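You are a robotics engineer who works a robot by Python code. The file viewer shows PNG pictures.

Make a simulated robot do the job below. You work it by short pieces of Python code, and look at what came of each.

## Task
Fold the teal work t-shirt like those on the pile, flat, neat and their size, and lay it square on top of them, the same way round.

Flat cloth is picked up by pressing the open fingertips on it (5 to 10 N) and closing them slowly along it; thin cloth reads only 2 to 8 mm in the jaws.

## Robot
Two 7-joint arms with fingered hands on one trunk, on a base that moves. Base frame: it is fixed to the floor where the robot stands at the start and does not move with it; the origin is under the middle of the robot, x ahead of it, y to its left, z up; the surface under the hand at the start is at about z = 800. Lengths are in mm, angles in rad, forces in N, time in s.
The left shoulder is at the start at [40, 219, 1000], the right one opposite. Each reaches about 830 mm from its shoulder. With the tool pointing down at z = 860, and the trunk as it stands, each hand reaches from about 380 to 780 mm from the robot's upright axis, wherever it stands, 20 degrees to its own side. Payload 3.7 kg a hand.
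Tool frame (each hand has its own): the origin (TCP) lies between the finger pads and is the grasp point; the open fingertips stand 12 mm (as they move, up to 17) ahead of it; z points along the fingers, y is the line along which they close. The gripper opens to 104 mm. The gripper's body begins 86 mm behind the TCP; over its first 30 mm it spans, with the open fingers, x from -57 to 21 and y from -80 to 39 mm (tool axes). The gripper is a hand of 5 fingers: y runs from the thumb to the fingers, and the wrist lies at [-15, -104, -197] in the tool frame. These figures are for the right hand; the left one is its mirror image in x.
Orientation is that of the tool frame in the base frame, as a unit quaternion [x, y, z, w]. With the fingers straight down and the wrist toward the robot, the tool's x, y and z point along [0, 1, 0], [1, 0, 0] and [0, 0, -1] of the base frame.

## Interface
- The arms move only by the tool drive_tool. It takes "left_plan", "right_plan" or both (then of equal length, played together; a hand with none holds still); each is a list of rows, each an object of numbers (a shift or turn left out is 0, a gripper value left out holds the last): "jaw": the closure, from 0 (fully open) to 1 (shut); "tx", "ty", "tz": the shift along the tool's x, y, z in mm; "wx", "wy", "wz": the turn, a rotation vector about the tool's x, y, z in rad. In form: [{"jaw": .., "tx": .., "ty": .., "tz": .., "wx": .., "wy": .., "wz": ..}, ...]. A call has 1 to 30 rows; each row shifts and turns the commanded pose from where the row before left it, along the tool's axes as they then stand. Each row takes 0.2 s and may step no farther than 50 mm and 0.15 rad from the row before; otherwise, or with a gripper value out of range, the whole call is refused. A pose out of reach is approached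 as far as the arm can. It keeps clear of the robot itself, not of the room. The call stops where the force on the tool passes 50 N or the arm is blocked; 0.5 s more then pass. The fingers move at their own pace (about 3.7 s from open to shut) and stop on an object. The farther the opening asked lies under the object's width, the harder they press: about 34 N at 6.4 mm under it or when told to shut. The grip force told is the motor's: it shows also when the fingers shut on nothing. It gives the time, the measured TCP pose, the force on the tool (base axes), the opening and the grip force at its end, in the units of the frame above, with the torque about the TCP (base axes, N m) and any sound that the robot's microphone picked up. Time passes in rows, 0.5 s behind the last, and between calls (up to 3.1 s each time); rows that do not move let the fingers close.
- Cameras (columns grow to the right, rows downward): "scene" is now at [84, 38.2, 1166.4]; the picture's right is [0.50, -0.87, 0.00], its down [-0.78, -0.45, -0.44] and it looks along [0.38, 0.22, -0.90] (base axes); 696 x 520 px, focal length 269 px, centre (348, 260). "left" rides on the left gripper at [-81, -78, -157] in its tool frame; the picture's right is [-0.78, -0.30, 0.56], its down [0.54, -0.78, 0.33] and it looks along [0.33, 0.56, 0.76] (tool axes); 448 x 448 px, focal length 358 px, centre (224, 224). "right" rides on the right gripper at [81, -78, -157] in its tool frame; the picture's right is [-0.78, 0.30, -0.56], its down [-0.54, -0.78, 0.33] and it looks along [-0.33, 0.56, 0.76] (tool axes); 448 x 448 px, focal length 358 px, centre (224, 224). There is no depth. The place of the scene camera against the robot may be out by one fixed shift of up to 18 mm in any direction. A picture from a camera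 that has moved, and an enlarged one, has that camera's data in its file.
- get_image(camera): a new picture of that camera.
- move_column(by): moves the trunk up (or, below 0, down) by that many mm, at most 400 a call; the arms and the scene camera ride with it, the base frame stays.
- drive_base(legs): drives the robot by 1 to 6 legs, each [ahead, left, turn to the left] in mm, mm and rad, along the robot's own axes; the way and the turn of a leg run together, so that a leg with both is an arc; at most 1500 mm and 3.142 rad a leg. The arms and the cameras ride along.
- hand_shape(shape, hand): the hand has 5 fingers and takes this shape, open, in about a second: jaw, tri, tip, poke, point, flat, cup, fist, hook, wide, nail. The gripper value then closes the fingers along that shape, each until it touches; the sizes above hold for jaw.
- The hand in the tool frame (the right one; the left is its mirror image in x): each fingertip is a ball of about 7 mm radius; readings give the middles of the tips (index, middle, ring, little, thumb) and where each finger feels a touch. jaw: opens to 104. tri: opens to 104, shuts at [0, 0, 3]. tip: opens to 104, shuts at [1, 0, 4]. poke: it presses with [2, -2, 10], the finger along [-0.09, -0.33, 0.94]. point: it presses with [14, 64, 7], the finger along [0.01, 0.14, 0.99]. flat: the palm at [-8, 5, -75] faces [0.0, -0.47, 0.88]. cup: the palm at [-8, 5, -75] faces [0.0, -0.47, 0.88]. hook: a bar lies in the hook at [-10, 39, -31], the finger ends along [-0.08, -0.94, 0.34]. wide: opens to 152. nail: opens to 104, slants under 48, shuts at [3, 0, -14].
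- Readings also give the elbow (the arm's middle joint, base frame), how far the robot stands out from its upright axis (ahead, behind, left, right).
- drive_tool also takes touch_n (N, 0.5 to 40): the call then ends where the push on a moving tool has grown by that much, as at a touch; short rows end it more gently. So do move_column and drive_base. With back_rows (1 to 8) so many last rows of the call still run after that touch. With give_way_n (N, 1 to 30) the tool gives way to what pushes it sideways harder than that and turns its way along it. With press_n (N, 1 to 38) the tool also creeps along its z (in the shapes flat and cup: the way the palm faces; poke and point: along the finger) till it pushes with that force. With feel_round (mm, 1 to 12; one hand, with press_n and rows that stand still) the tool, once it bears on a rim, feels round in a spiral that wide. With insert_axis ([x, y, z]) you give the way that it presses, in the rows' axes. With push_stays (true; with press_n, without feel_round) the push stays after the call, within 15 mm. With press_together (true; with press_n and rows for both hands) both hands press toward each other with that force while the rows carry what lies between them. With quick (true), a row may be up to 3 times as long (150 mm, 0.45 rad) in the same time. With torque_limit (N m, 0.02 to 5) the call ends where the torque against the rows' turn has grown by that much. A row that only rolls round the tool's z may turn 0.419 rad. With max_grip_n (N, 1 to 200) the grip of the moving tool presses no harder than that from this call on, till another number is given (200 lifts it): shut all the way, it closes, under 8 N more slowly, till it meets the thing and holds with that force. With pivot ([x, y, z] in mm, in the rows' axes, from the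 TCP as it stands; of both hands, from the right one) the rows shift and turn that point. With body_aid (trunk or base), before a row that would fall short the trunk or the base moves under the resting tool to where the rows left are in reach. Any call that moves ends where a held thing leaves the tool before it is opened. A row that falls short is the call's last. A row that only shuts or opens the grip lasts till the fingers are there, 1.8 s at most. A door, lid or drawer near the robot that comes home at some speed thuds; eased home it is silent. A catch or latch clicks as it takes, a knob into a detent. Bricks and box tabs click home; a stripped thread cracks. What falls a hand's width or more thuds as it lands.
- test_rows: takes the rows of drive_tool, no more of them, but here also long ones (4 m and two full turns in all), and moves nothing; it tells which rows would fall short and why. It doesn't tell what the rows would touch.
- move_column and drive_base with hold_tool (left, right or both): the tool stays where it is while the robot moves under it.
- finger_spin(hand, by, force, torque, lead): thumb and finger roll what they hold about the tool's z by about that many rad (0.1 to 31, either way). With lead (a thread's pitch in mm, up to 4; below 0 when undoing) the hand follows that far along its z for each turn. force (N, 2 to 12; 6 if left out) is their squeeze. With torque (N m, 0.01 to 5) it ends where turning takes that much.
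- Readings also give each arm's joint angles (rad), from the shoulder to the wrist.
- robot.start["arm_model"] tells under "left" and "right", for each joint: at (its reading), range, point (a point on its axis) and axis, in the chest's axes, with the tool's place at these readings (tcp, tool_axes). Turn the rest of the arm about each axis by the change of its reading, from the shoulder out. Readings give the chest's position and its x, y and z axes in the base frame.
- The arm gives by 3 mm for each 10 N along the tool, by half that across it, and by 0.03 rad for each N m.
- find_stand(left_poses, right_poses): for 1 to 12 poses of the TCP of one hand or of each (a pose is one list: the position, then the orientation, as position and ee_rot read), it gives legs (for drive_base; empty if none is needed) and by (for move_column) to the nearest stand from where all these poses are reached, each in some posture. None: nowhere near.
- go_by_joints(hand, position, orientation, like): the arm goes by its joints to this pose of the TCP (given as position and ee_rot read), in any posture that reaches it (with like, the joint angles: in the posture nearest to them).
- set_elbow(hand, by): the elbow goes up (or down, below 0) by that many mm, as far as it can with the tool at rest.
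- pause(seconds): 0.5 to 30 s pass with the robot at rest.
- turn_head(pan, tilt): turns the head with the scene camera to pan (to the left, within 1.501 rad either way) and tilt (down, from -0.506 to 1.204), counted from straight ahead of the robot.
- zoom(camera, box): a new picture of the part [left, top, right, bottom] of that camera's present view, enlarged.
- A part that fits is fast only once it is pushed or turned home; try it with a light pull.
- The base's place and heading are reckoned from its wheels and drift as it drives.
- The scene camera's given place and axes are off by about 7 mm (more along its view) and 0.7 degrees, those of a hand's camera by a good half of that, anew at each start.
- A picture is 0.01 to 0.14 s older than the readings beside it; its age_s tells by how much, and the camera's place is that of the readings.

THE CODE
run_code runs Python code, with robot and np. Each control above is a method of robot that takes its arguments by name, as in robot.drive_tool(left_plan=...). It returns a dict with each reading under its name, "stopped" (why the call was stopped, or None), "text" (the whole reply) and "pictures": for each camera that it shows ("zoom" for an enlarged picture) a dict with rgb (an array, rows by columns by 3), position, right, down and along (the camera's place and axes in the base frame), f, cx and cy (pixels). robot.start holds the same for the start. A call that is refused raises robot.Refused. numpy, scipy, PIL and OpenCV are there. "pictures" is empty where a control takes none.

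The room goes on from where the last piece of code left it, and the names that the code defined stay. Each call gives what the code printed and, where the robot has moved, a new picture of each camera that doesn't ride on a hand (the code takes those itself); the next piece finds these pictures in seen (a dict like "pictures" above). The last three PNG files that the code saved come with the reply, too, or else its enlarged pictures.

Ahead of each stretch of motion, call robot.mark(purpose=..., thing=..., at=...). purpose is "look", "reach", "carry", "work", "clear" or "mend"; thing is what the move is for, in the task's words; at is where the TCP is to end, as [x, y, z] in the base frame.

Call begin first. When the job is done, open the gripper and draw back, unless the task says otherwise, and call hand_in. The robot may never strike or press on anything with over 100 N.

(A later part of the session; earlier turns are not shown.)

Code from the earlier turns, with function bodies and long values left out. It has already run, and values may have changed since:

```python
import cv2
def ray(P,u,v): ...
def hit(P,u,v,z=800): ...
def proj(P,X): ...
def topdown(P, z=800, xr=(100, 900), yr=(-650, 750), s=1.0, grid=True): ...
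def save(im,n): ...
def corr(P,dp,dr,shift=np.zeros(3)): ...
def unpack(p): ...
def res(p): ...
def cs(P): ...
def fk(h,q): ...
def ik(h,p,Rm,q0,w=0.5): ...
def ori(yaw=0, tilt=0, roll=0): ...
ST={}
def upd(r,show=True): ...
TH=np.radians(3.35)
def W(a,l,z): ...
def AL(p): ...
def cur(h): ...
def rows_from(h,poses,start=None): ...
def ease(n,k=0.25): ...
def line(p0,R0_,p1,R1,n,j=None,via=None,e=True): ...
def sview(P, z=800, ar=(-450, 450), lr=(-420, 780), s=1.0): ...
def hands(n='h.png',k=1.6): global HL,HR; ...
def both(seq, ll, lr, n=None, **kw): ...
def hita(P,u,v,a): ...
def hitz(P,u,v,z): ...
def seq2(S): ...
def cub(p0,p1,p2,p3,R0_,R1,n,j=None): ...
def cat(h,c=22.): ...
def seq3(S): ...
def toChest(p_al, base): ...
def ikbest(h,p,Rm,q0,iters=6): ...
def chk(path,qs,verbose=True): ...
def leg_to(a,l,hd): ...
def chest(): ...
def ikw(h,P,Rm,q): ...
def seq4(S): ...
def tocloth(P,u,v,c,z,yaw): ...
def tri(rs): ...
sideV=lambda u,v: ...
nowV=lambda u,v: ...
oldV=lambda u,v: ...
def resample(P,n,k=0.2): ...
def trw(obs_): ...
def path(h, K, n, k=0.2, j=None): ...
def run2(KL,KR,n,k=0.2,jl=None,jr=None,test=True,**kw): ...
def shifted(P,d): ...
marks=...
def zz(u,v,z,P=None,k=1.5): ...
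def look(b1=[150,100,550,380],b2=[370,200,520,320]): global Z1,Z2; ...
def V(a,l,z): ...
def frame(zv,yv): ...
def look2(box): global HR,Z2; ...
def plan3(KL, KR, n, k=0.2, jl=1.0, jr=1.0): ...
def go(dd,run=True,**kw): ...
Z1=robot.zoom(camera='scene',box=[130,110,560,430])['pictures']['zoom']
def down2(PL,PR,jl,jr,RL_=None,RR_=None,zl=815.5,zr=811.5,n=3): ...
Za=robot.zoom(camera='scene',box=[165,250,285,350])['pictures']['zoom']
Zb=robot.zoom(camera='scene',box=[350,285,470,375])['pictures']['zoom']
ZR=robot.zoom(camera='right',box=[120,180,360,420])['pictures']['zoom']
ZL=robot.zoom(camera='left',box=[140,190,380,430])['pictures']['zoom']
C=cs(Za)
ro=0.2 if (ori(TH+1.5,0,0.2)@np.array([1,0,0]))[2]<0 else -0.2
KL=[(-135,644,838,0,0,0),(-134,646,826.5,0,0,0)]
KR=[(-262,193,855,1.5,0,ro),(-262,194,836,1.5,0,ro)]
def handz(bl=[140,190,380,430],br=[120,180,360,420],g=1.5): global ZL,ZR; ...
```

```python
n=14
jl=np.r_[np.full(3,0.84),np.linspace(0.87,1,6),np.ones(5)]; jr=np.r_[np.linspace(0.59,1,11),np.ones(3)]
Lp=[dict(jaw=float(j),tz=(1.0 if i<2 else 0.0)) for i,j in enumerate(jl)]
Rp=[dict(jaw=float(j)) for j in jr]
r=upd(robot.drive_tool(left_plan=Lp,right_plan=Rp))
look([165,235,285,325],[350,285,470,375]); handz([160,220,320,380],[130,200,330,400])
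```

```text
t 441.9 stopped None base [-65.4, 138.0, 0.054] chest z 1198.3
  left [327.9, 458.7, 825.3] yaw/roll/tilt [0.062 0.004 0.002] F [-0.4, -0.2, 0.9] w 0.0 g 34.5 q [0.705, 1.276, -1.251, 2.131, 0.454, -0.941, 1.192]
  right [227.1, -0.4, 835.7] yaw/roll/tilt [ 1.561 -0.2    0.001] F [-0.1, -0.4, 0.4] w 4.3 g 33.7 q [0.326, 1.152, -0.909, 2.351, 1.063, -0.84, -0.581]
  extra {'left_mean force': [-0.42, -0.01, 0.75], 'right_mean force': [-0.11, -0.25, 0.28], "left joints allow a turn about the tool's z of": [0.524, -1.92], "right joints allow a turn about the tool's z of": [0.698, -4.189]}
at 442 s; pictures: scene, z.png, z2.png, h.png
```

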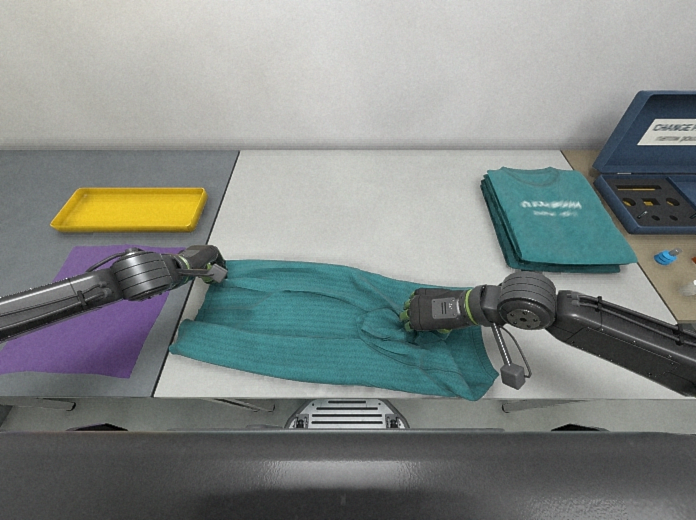

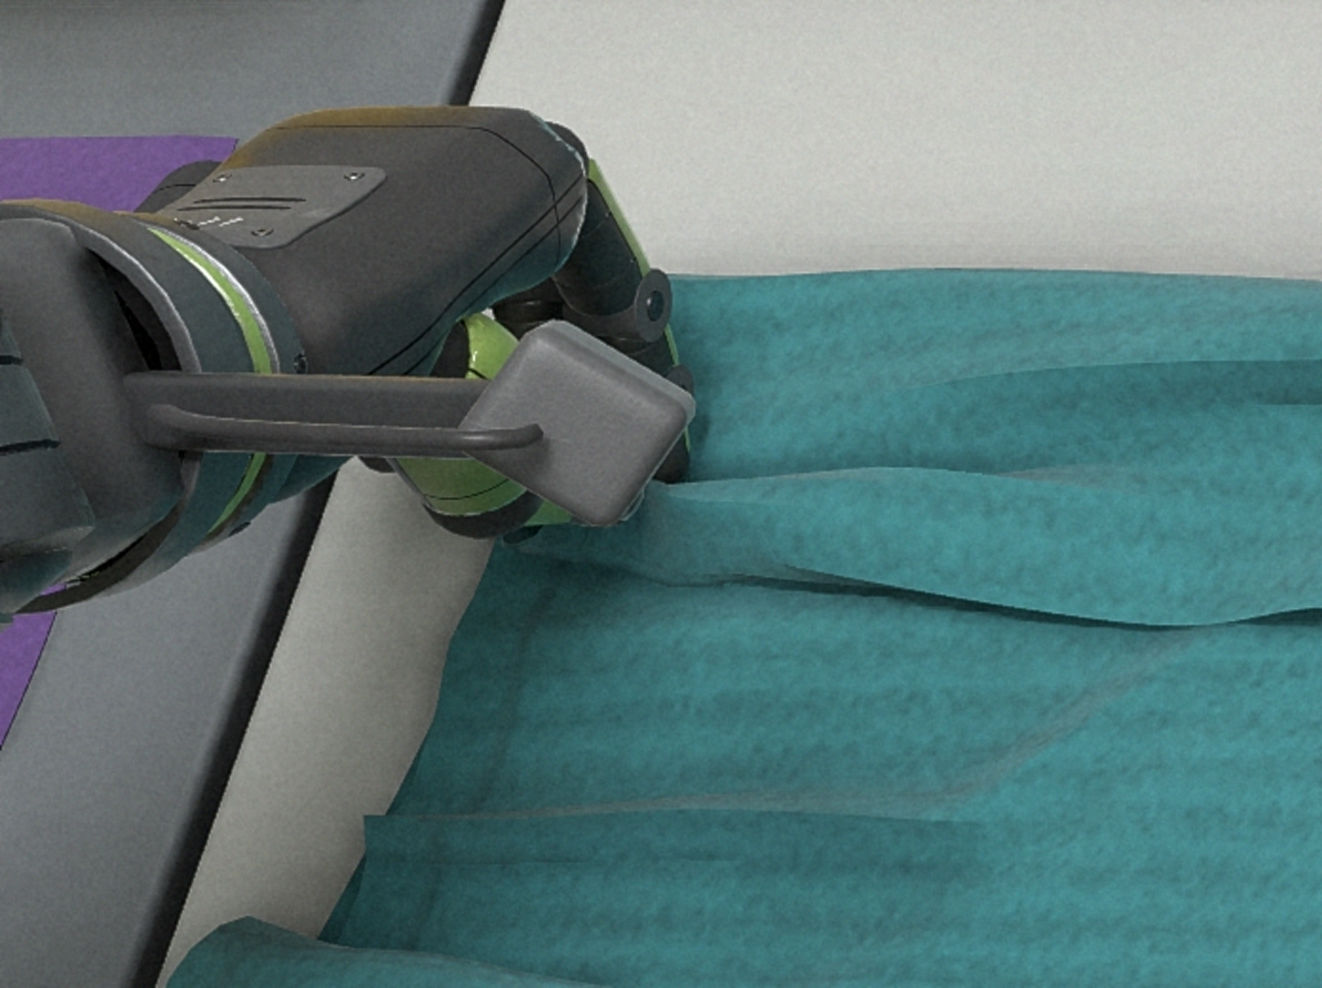

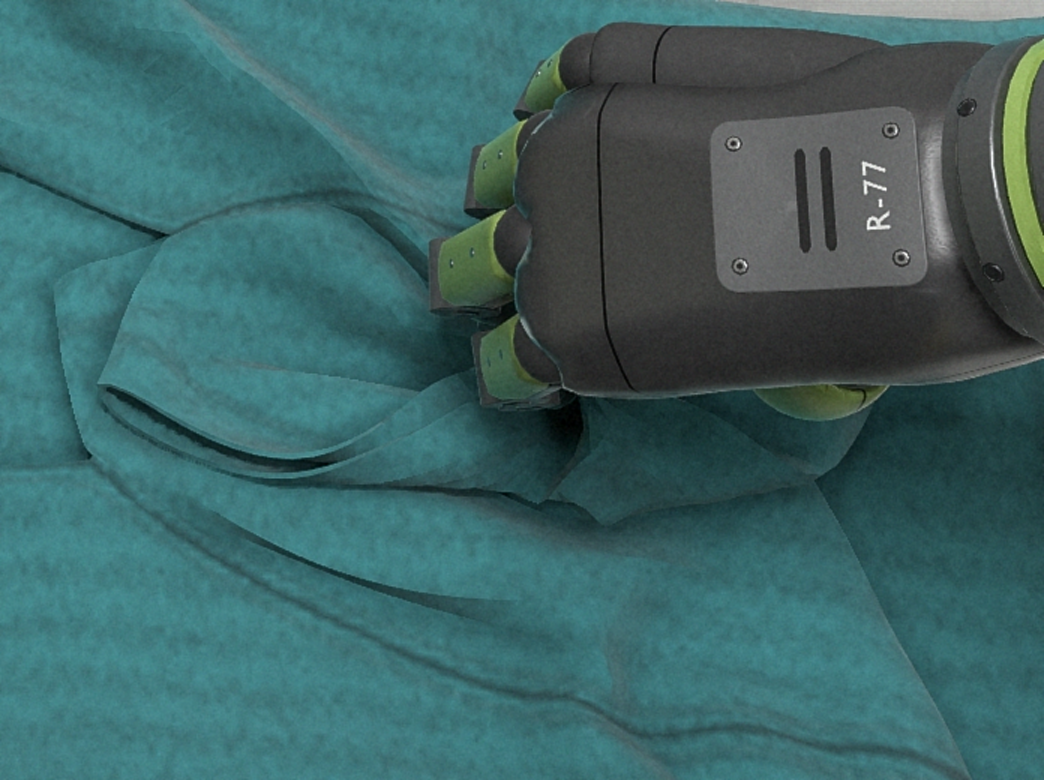

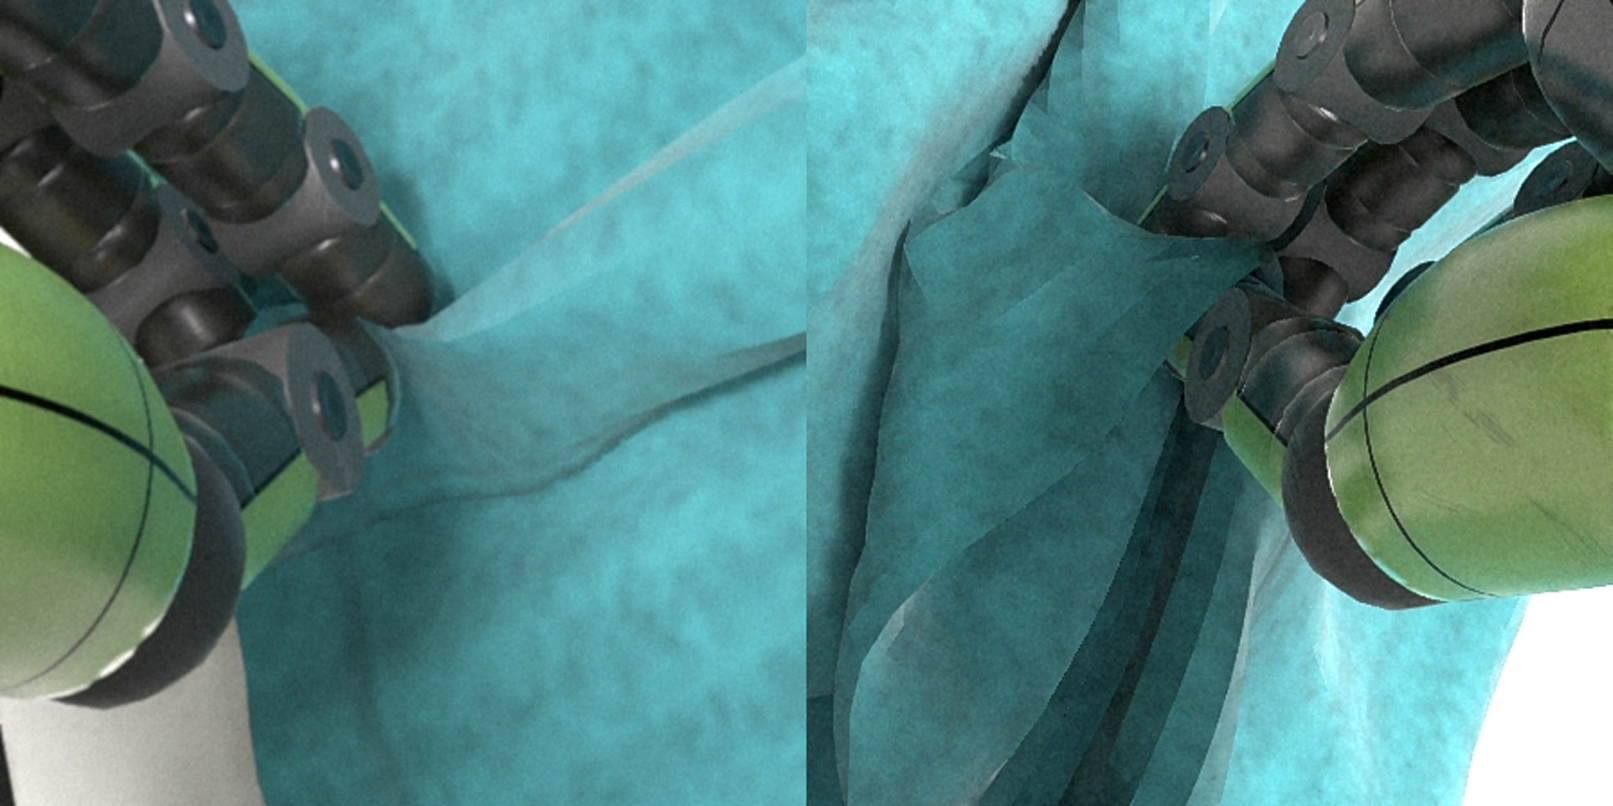

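```python
robot.mark(purpose='mend',thing='second side of the teal t-shirt',at=list(W(150,145,840)))
KL=[(-128,645,850,0,0,0),(-95,642,878,0,0,0),(-70,640,878,0,0,0)]
KR=[(-255,192,880,1.45,0,-0.15),(-200,182,945,1.3,0,0),(-125,172,965,1.15,0.05,0.1)]
r=go(plan3(KL,KR,14))
if r:
    look([140,150,560,420],[350,200,520,370])
```

```text
t 445.2 stopped None base [-65.4, 138.0, 0.054] chest z 1198.4
  left [393.1, 456.8, 877.6] yaw/roll/tilt [0.062 0.006 0.   ] F [-0.5, -0.2, 0.7] w 0.0 g 33.9 q [0.911, 1.175, -1.208, 2.009, 0.702, -1.042, 0.998]
  right [363.9, -13.5, 965.3] yaw/roll/tilt [1.206 0.095 0.043] F [0.0, -0.6, -0.3] w 1.9 g 34.4 q [0.796, 0.958, -0.717, 1.96, 1.569, -1.262, -0.356]
  extra {"left joints allow a turn about the tool's z of": [3.491, -2.269], "right joints allow a turn about the tool's z of": [2.967, -2.793]}
at 446 s; pictures: scene, h.png, z.png, z2.png
```

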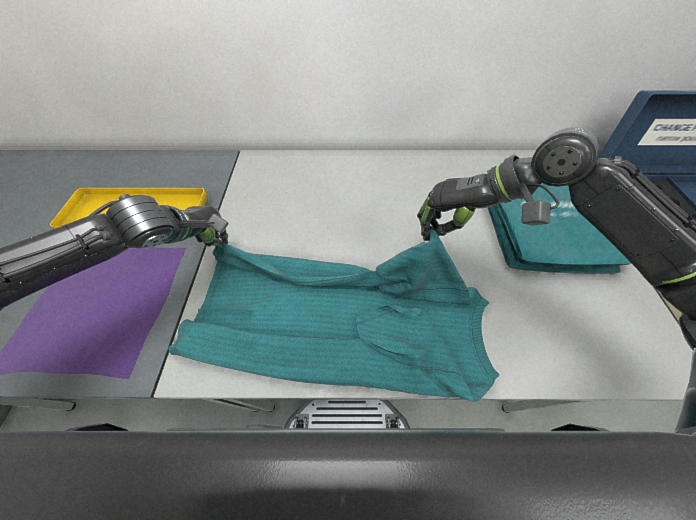

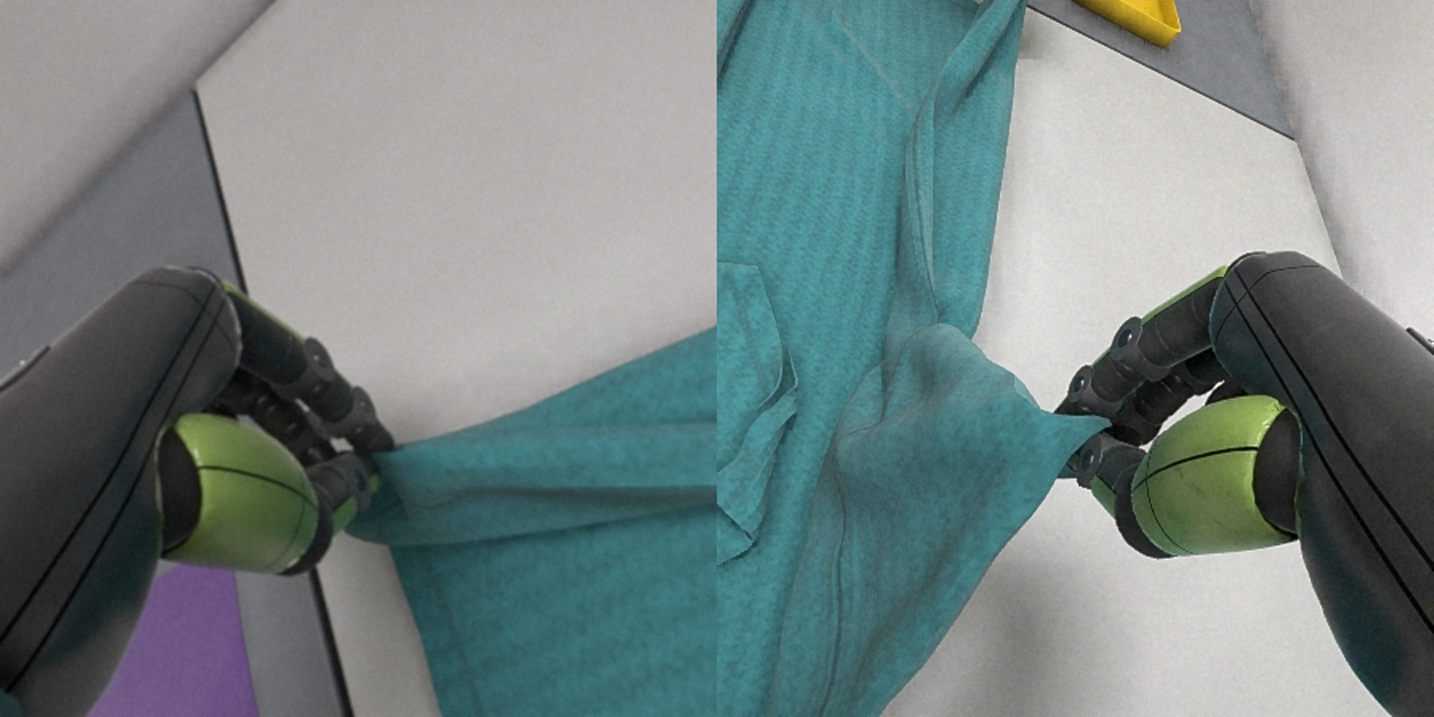

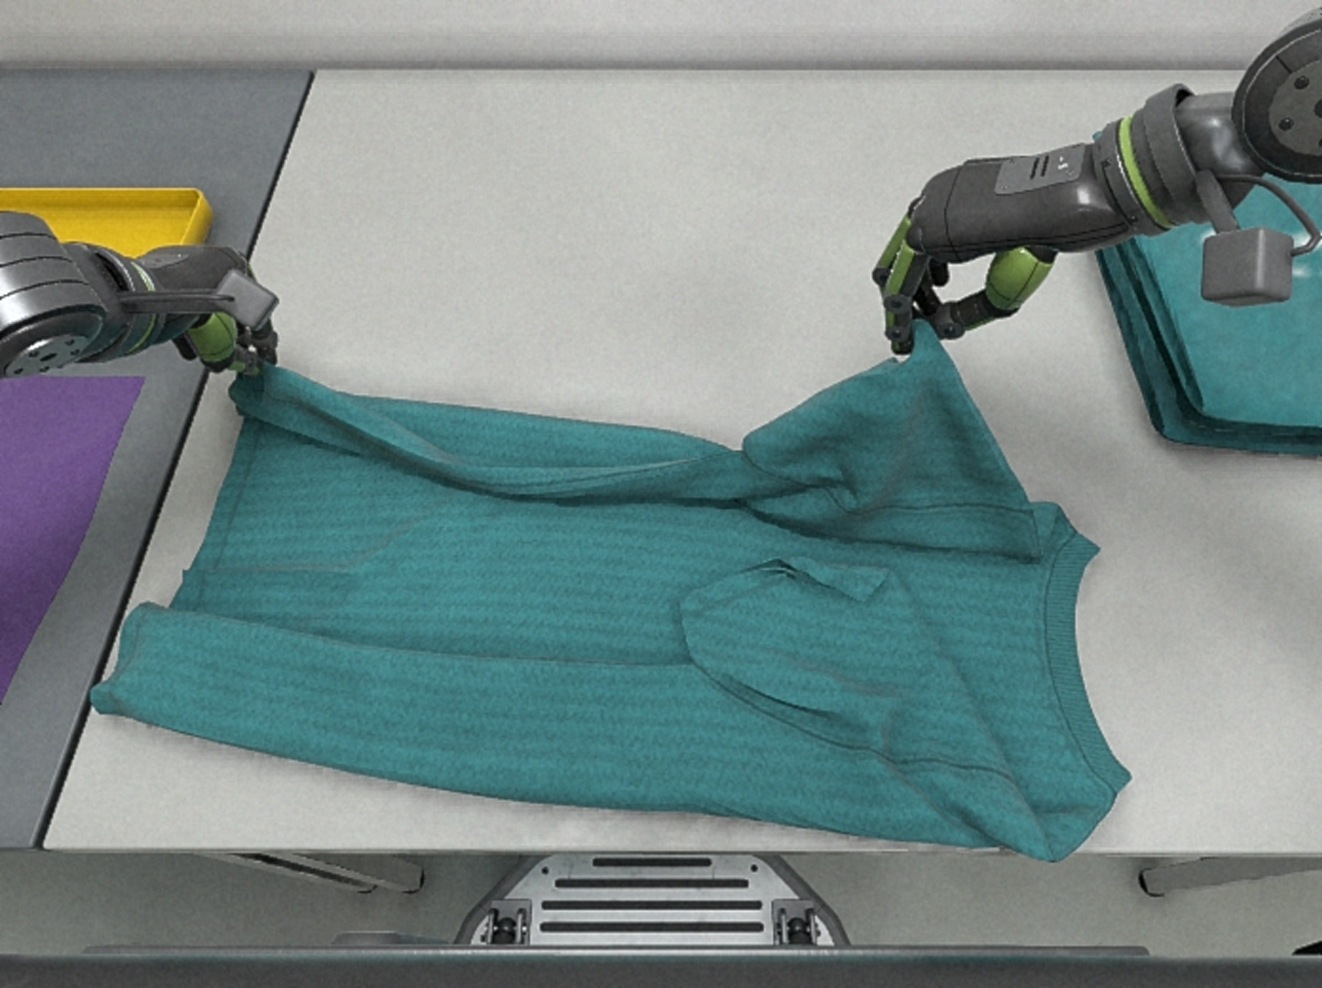

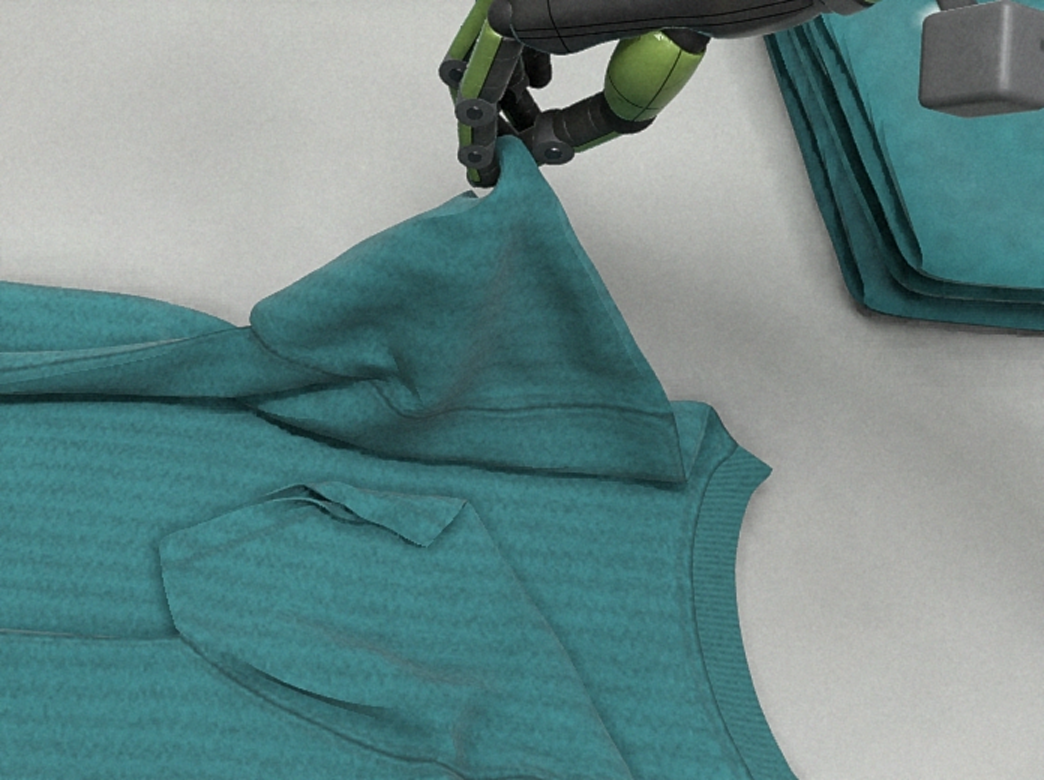

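```python
KL=[(-45,638,868,0,0.02,0),(-15,635,852,0,0.06,0),(15,633,843,0,0.1,0),(52,631,840,0,0.15,0)]
KR=[(-45,162,945,1.0,0.15,0.15),(30,153,895,0.85,0.28,0.18),(90,148,856,0.7,0.4,0.15),(155,144,843,0.6,0.5,0.12)]
r=go(plan3(KL,KR,22))
if r:
    look([120,90,600,400],[360,150,520,300])
    save(sview(cs(Z1),z=808,ar=(-420,250),lr=(-120,760),s=1.3),'z.png')
```

```text
t 451.0 stopped None base [-65.4, 138.0, 0.054] chest z 1197.3
  left [513.6, 454.3, 840.7] yaw/roll/tilt [ 0.054 -0.003  0.151] F [-1.1, 0.0, 0.5] w 0.0 g 33.7 q [0.913, 0.89, -1.189, 1.562, 0.564, -0.822, 0.908]
  right [647.6, -26.2, 843.6] yaw/roll/tilt [0.656 0.125 0.501] F [-0.6, -0.9, 0.0] w 1.3 g 33.7 q [0.846, 0.379, -0.511, 0.724, 1.658, -0.684, -1.072]
  extra {"left joints allow a turn about the tool's z of": [0.349, -2.269], "right joints allow a turn about the tool's z of": [0.175, -0.175]}
at 453 s; pictures: scene, h.png, z2.png, z.png
```

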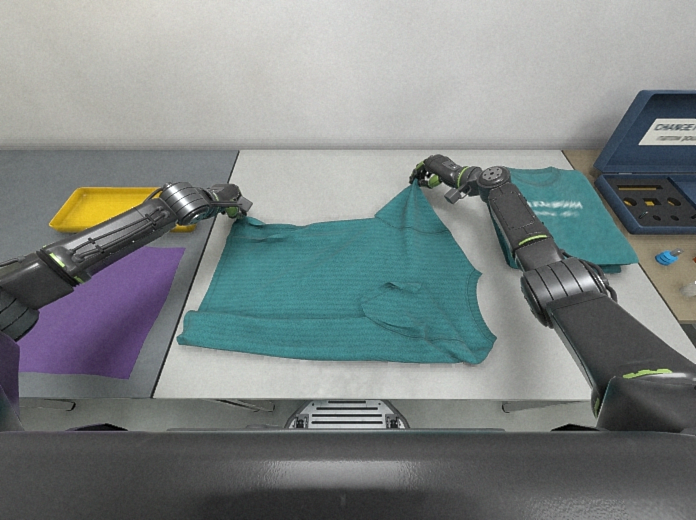

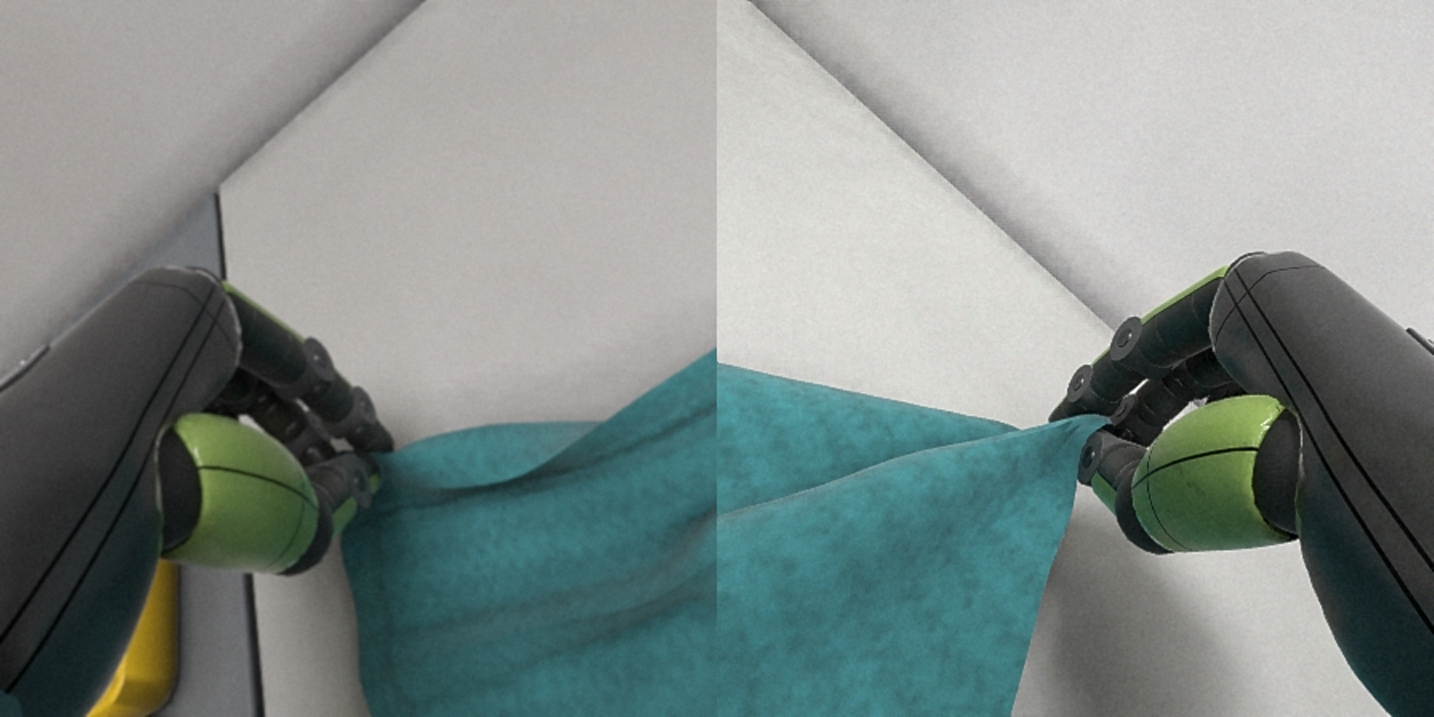

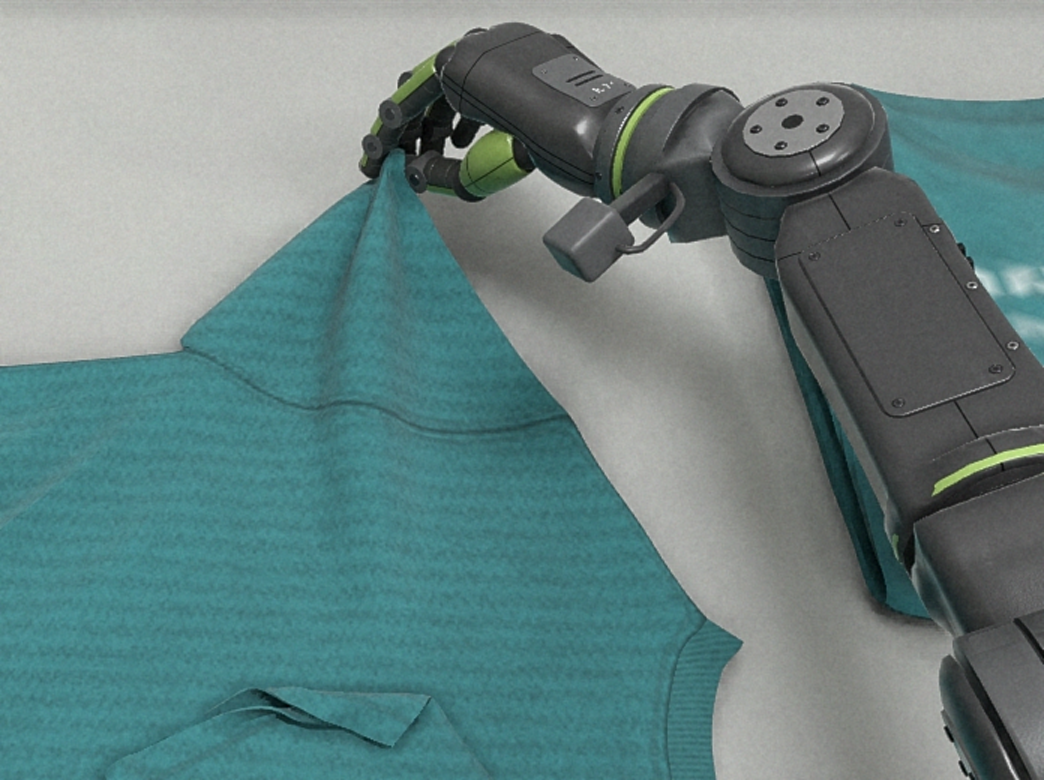

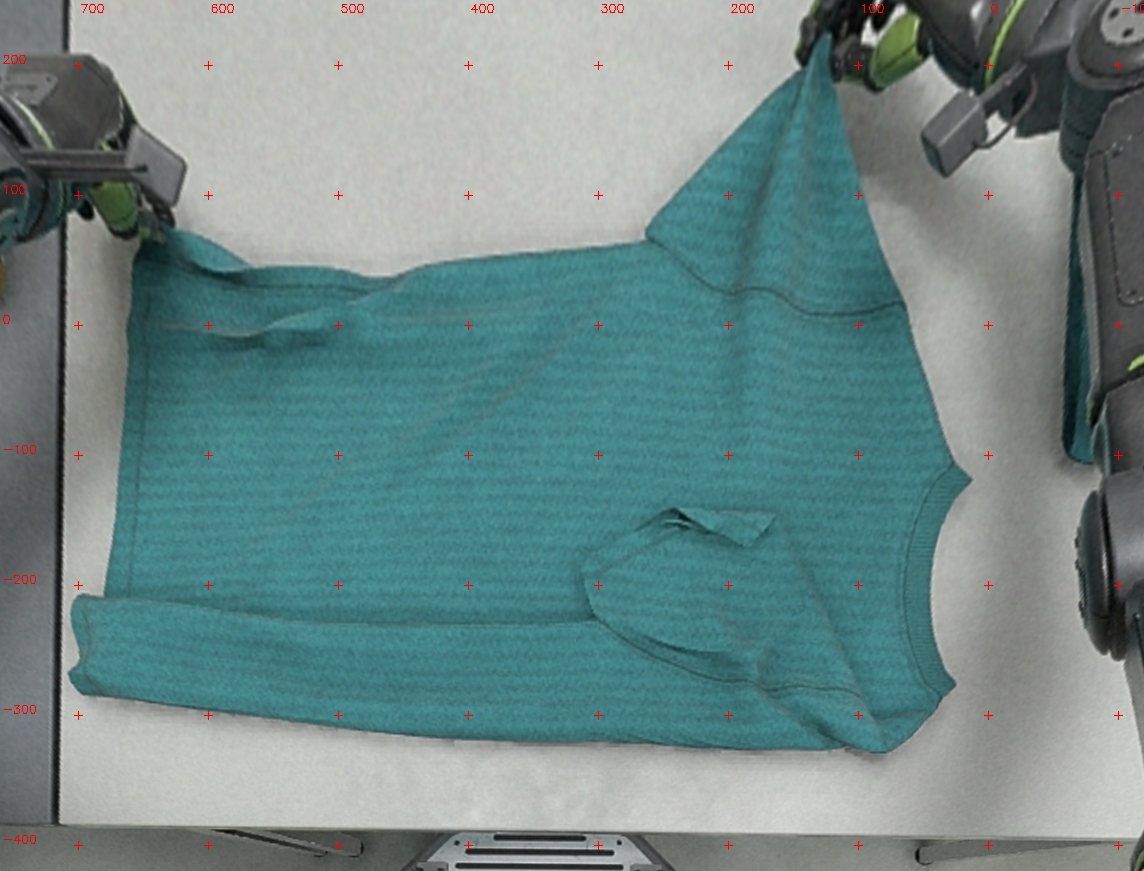

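```python
r=upd(robot.drive_base(legs=[[28,-26,0]],hold_tool='left'))
look([120,90,600,400],[360,150,520,300])
save(sview(cs(Z1),z=808,ar=(-420,250),lr=(-120,760),s=1.3),'z.png')
print(AL(cur('left')[0]),AL(cur('right')[0]))
```

```text
t 458.1 stopped None base [-32.5, 115.1, 0.05] chest z 1196.8
  left [513.4, 455.8, 841.0] yaw/roll/tilt [ 0.054 -0.001  0.153] F [-0.5, 0.1, 0.8] w 0.0 g 34.0 q [0.888, 1.009, -1.208, 1.656, 0.567, -0.784, 0.942]
  right [676.0, -48.7, 843.7] yaw/roll/tilt [0.658 0.125 0.502] F [-0.7, -0.9, -0.3] w 1.3 g 34.2 q [0.845, 0.38, -0.513, 0.731, 1.656, -0.682, -1.065]
[ 50.636 632.322] [183.478 119.182]
at 460 s; pictures: scene, h.png, z2.png, z.png
```

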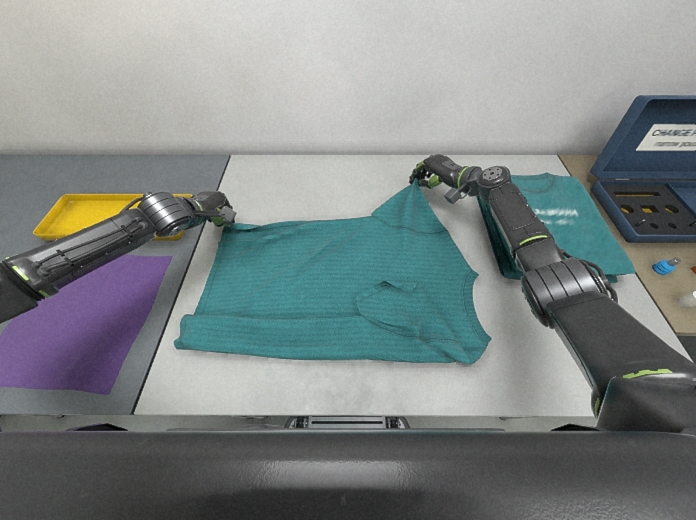

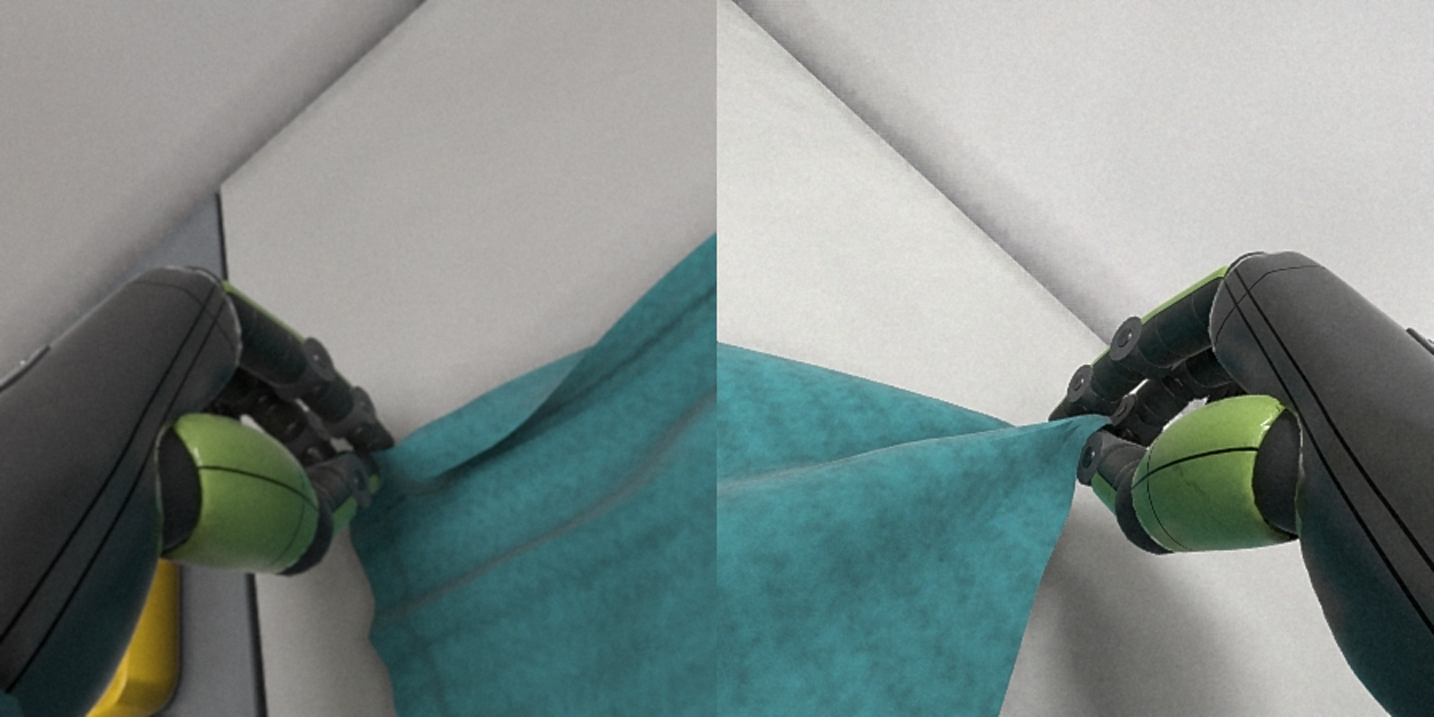

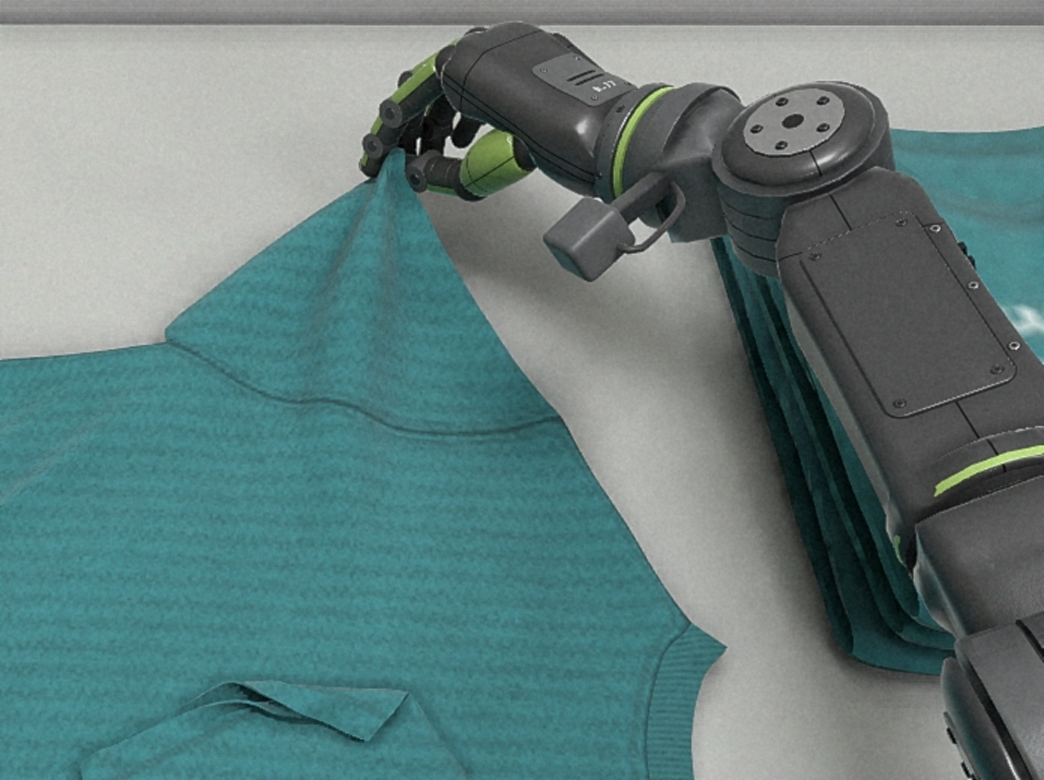

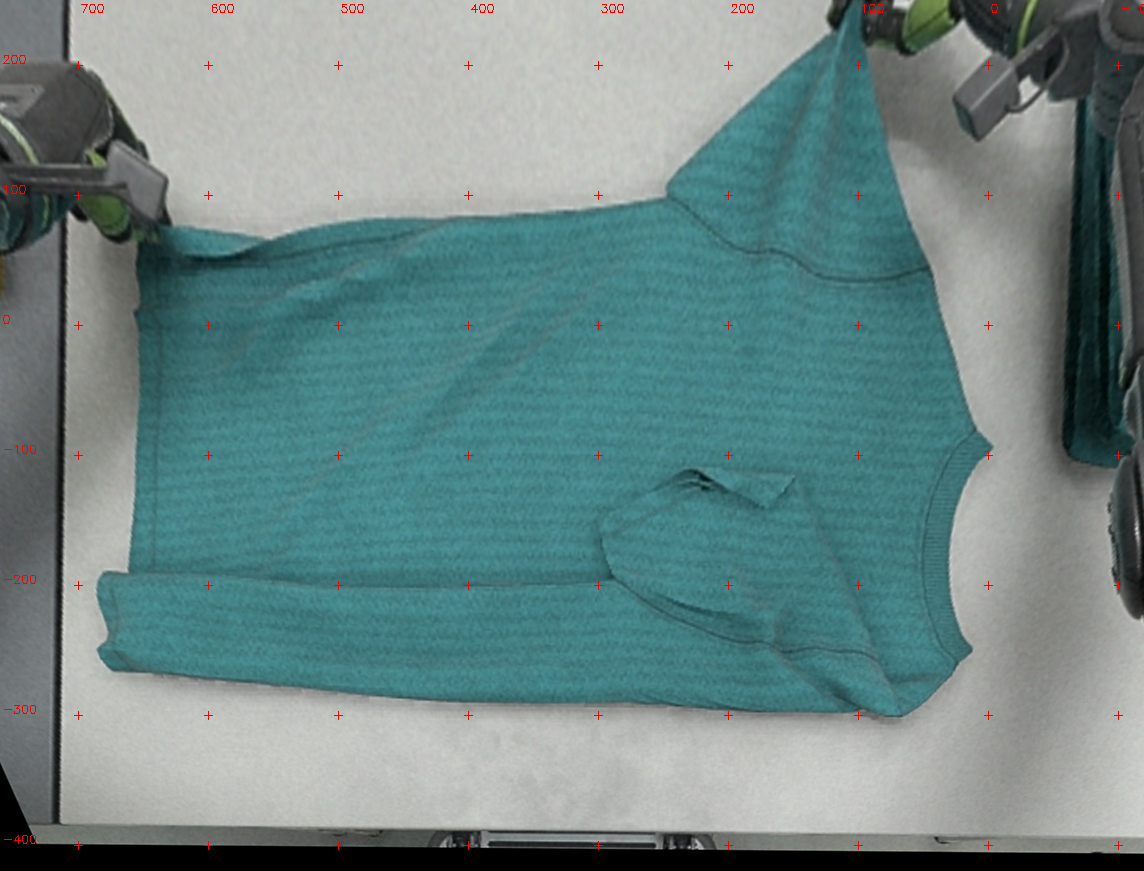

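```python
p,R=cur('left')
r=upd(robot.drive_tool(left_plan=rows_from('left',line(p,R,W(82,651,838),ori(TH,0.15,0),6,1.0))))
look([120,90,600,400],[170,180,320,300])
save(sview(cs(Z1),z=808,ar=(-420,250),lr=(-120,760),s=1.3),'z.png')
```

```text
t 465.0 stopped None base [-32.5, 115.1, 0.05] chest z 1196.8
  left [543.6, 475.5, 838.3] yaw/roll/tilt [ 0.052 -0.003  0.152] F [-0.8, -0.3, 0.5] w 0.0 g 33.5 q [0.935, 0.956, -1.216, 1.492, 0.672, -0.714, 0.812]
  right [676.5, -48.8, 843.5] yaw/roll/tilt [0.656 0.125 0.501] F [-0.7, -0.5, -0.6] w 1.3 g 33.9 q [0.845, 0.38, -0.513, 0.731, 1.656, -0.682, -1.065]
  extra {"left joints allow a turn about the tool's z of": [0.349, -2.269]}
at 467 s; pictures: scene, h.png, z2.png, z.png
```

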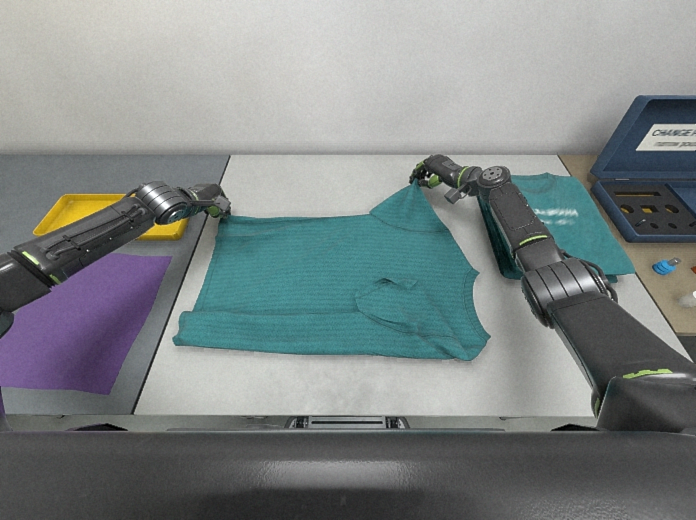

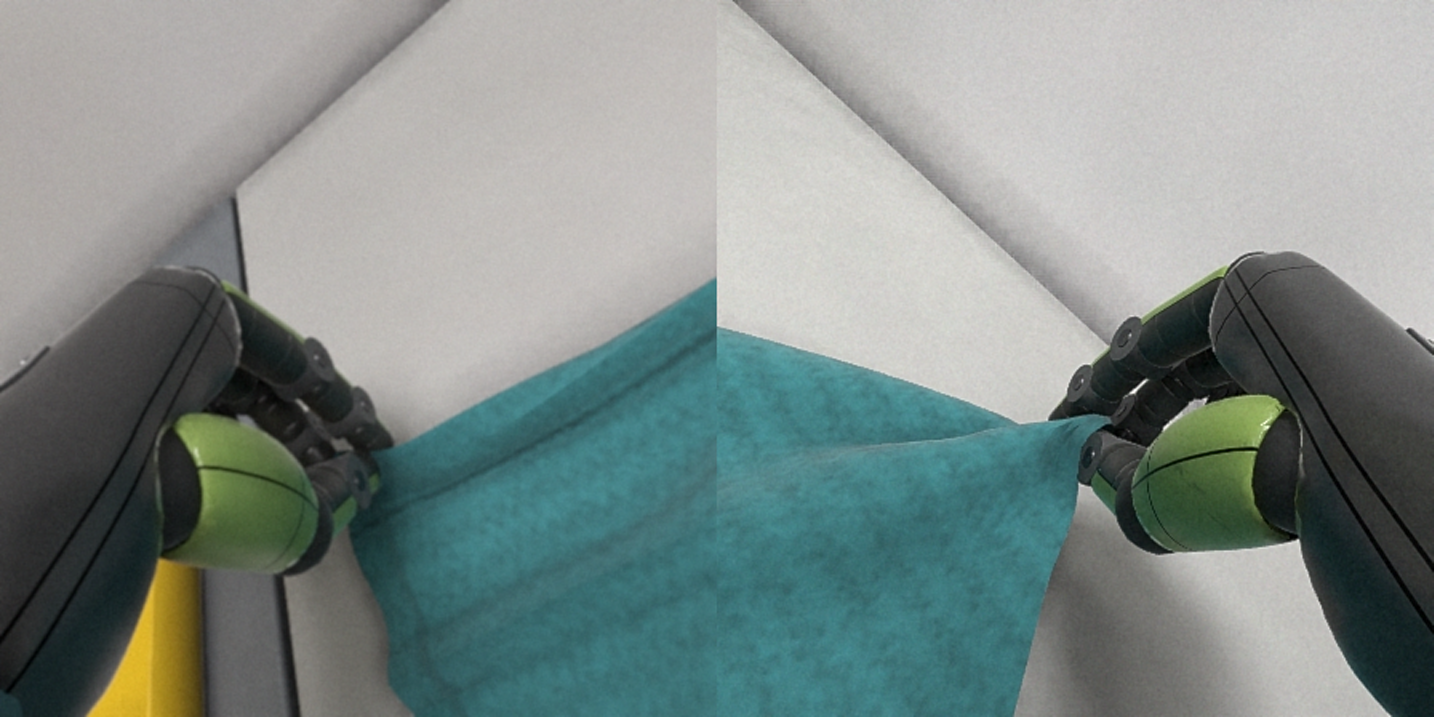

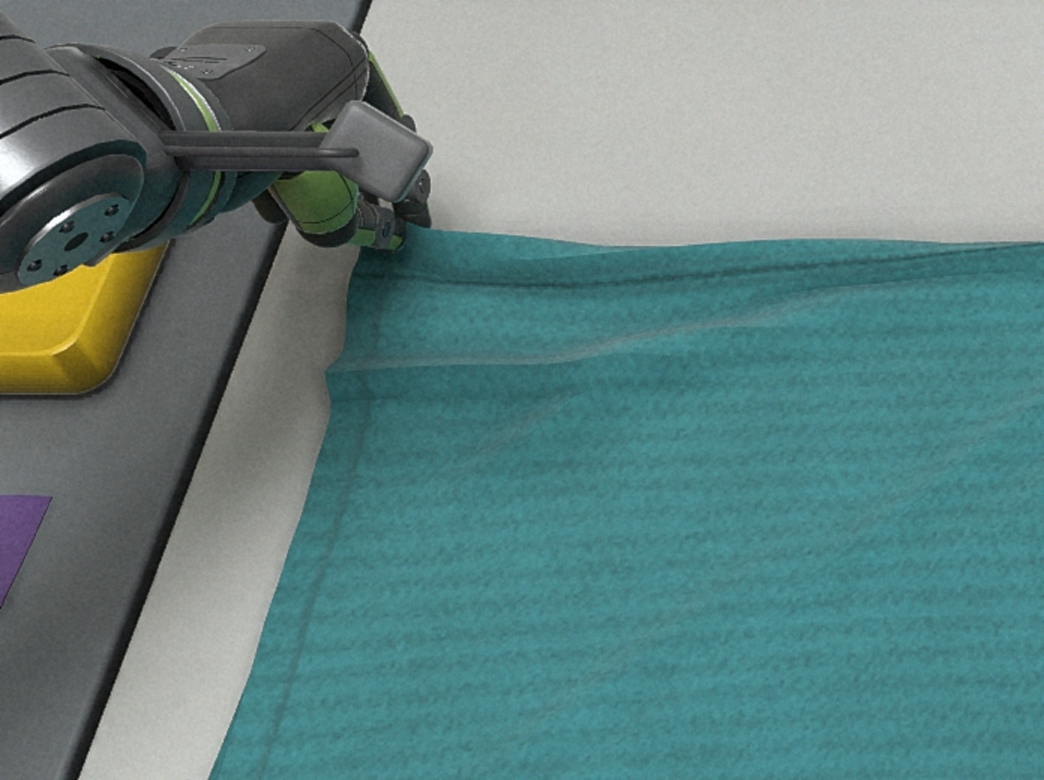

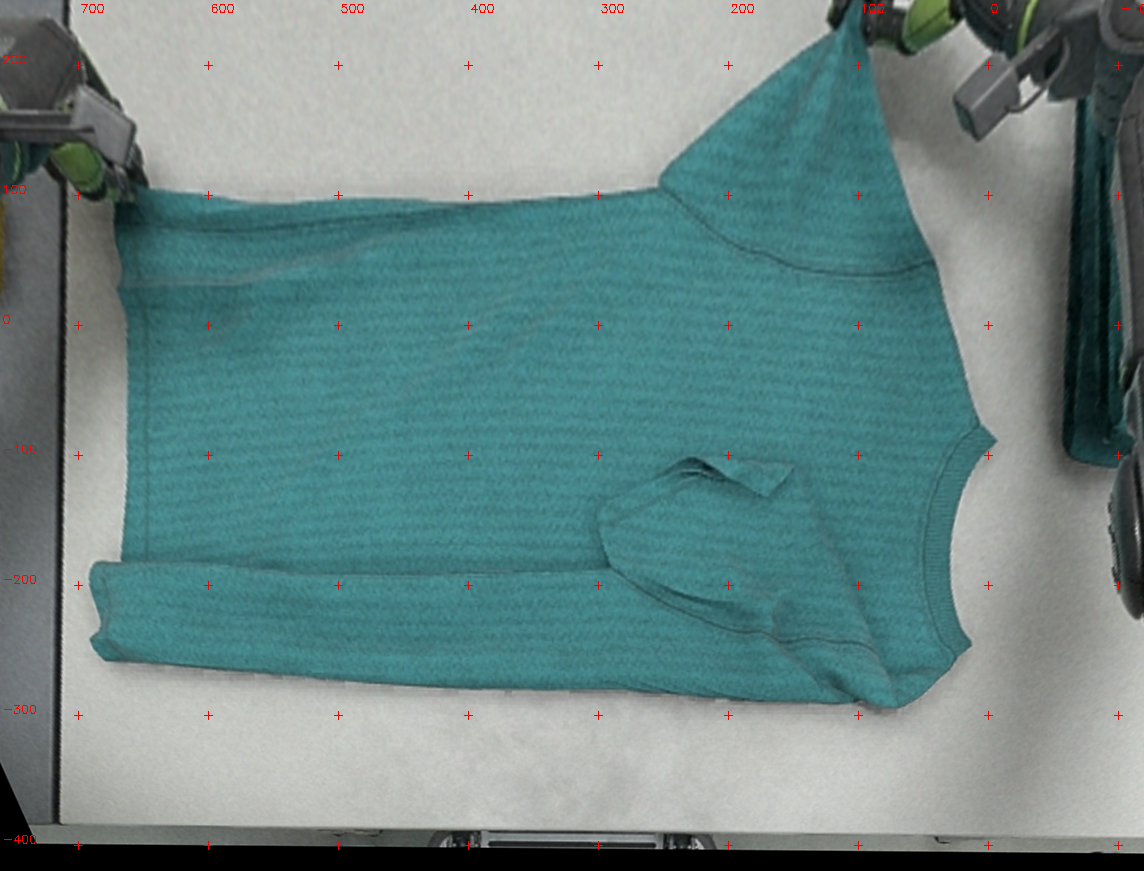

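```python
robot.mark(purpose='work',thing='second side of the teal t-shirt',at=list(W(-205,133,832)))
KL=[(62,651,856,0,0.2,0),(38,651,871,0,0.3,0),(14,651,877,0,0.4,0),(-8,651,868,0,0.5,0),(-26,651,852,0,0.56,0),(-36,651,840,0,0.6,0)]
KR=[(122,121,900,0.7,0.42,0.12),(52,124,952,0.8,0.35,0.12),(-15,127,975,0.95,0.28,0.12),(-90,130,942,1.1,0.2,0.12),(-148,132,890,1.2,0.12,0.12),(-184,133,852,1.25,0.08,0.12)]
r=go(plan3(KL,KR,26))
if r:
    look([120,90,600,400],[350,210,530,350])
    save(sview(cs(Z1),z=810,ar=(-420,250),lr=(-120,760),s=1.3),'z.png')
```

```text
t 473.7 stopped None base [-32.5, 115.1, 0.05] chest z 1197.0
  left [425.8, 468.3, 840.4] yaw/roll/tilt [0.062 0.005 0.598] F [-1.3, 0.1, 1.0] w 0.0 g 34.2 q [0.258, 1.218, -0.963, 1.972, -0.632, -0.724, 1.859]
  right [308.4, -57.0, 851.4] yaw/roll/tilt [1.31  0.122 0.083] F [0.0, 0.2, 0.0] w 1.4 g 34.1 q [0.333, 1.112, -0.675, 2.065, 1.569, -0.972, -0.653]
  extra {"left joints allow a turn about the tool's z of": [4.887, -2.967], "right joints allow a turn about the tool's z of": [1.92, -2.967]}
at 476 s; pictures: scene, h.png, z2.png, z.png
```

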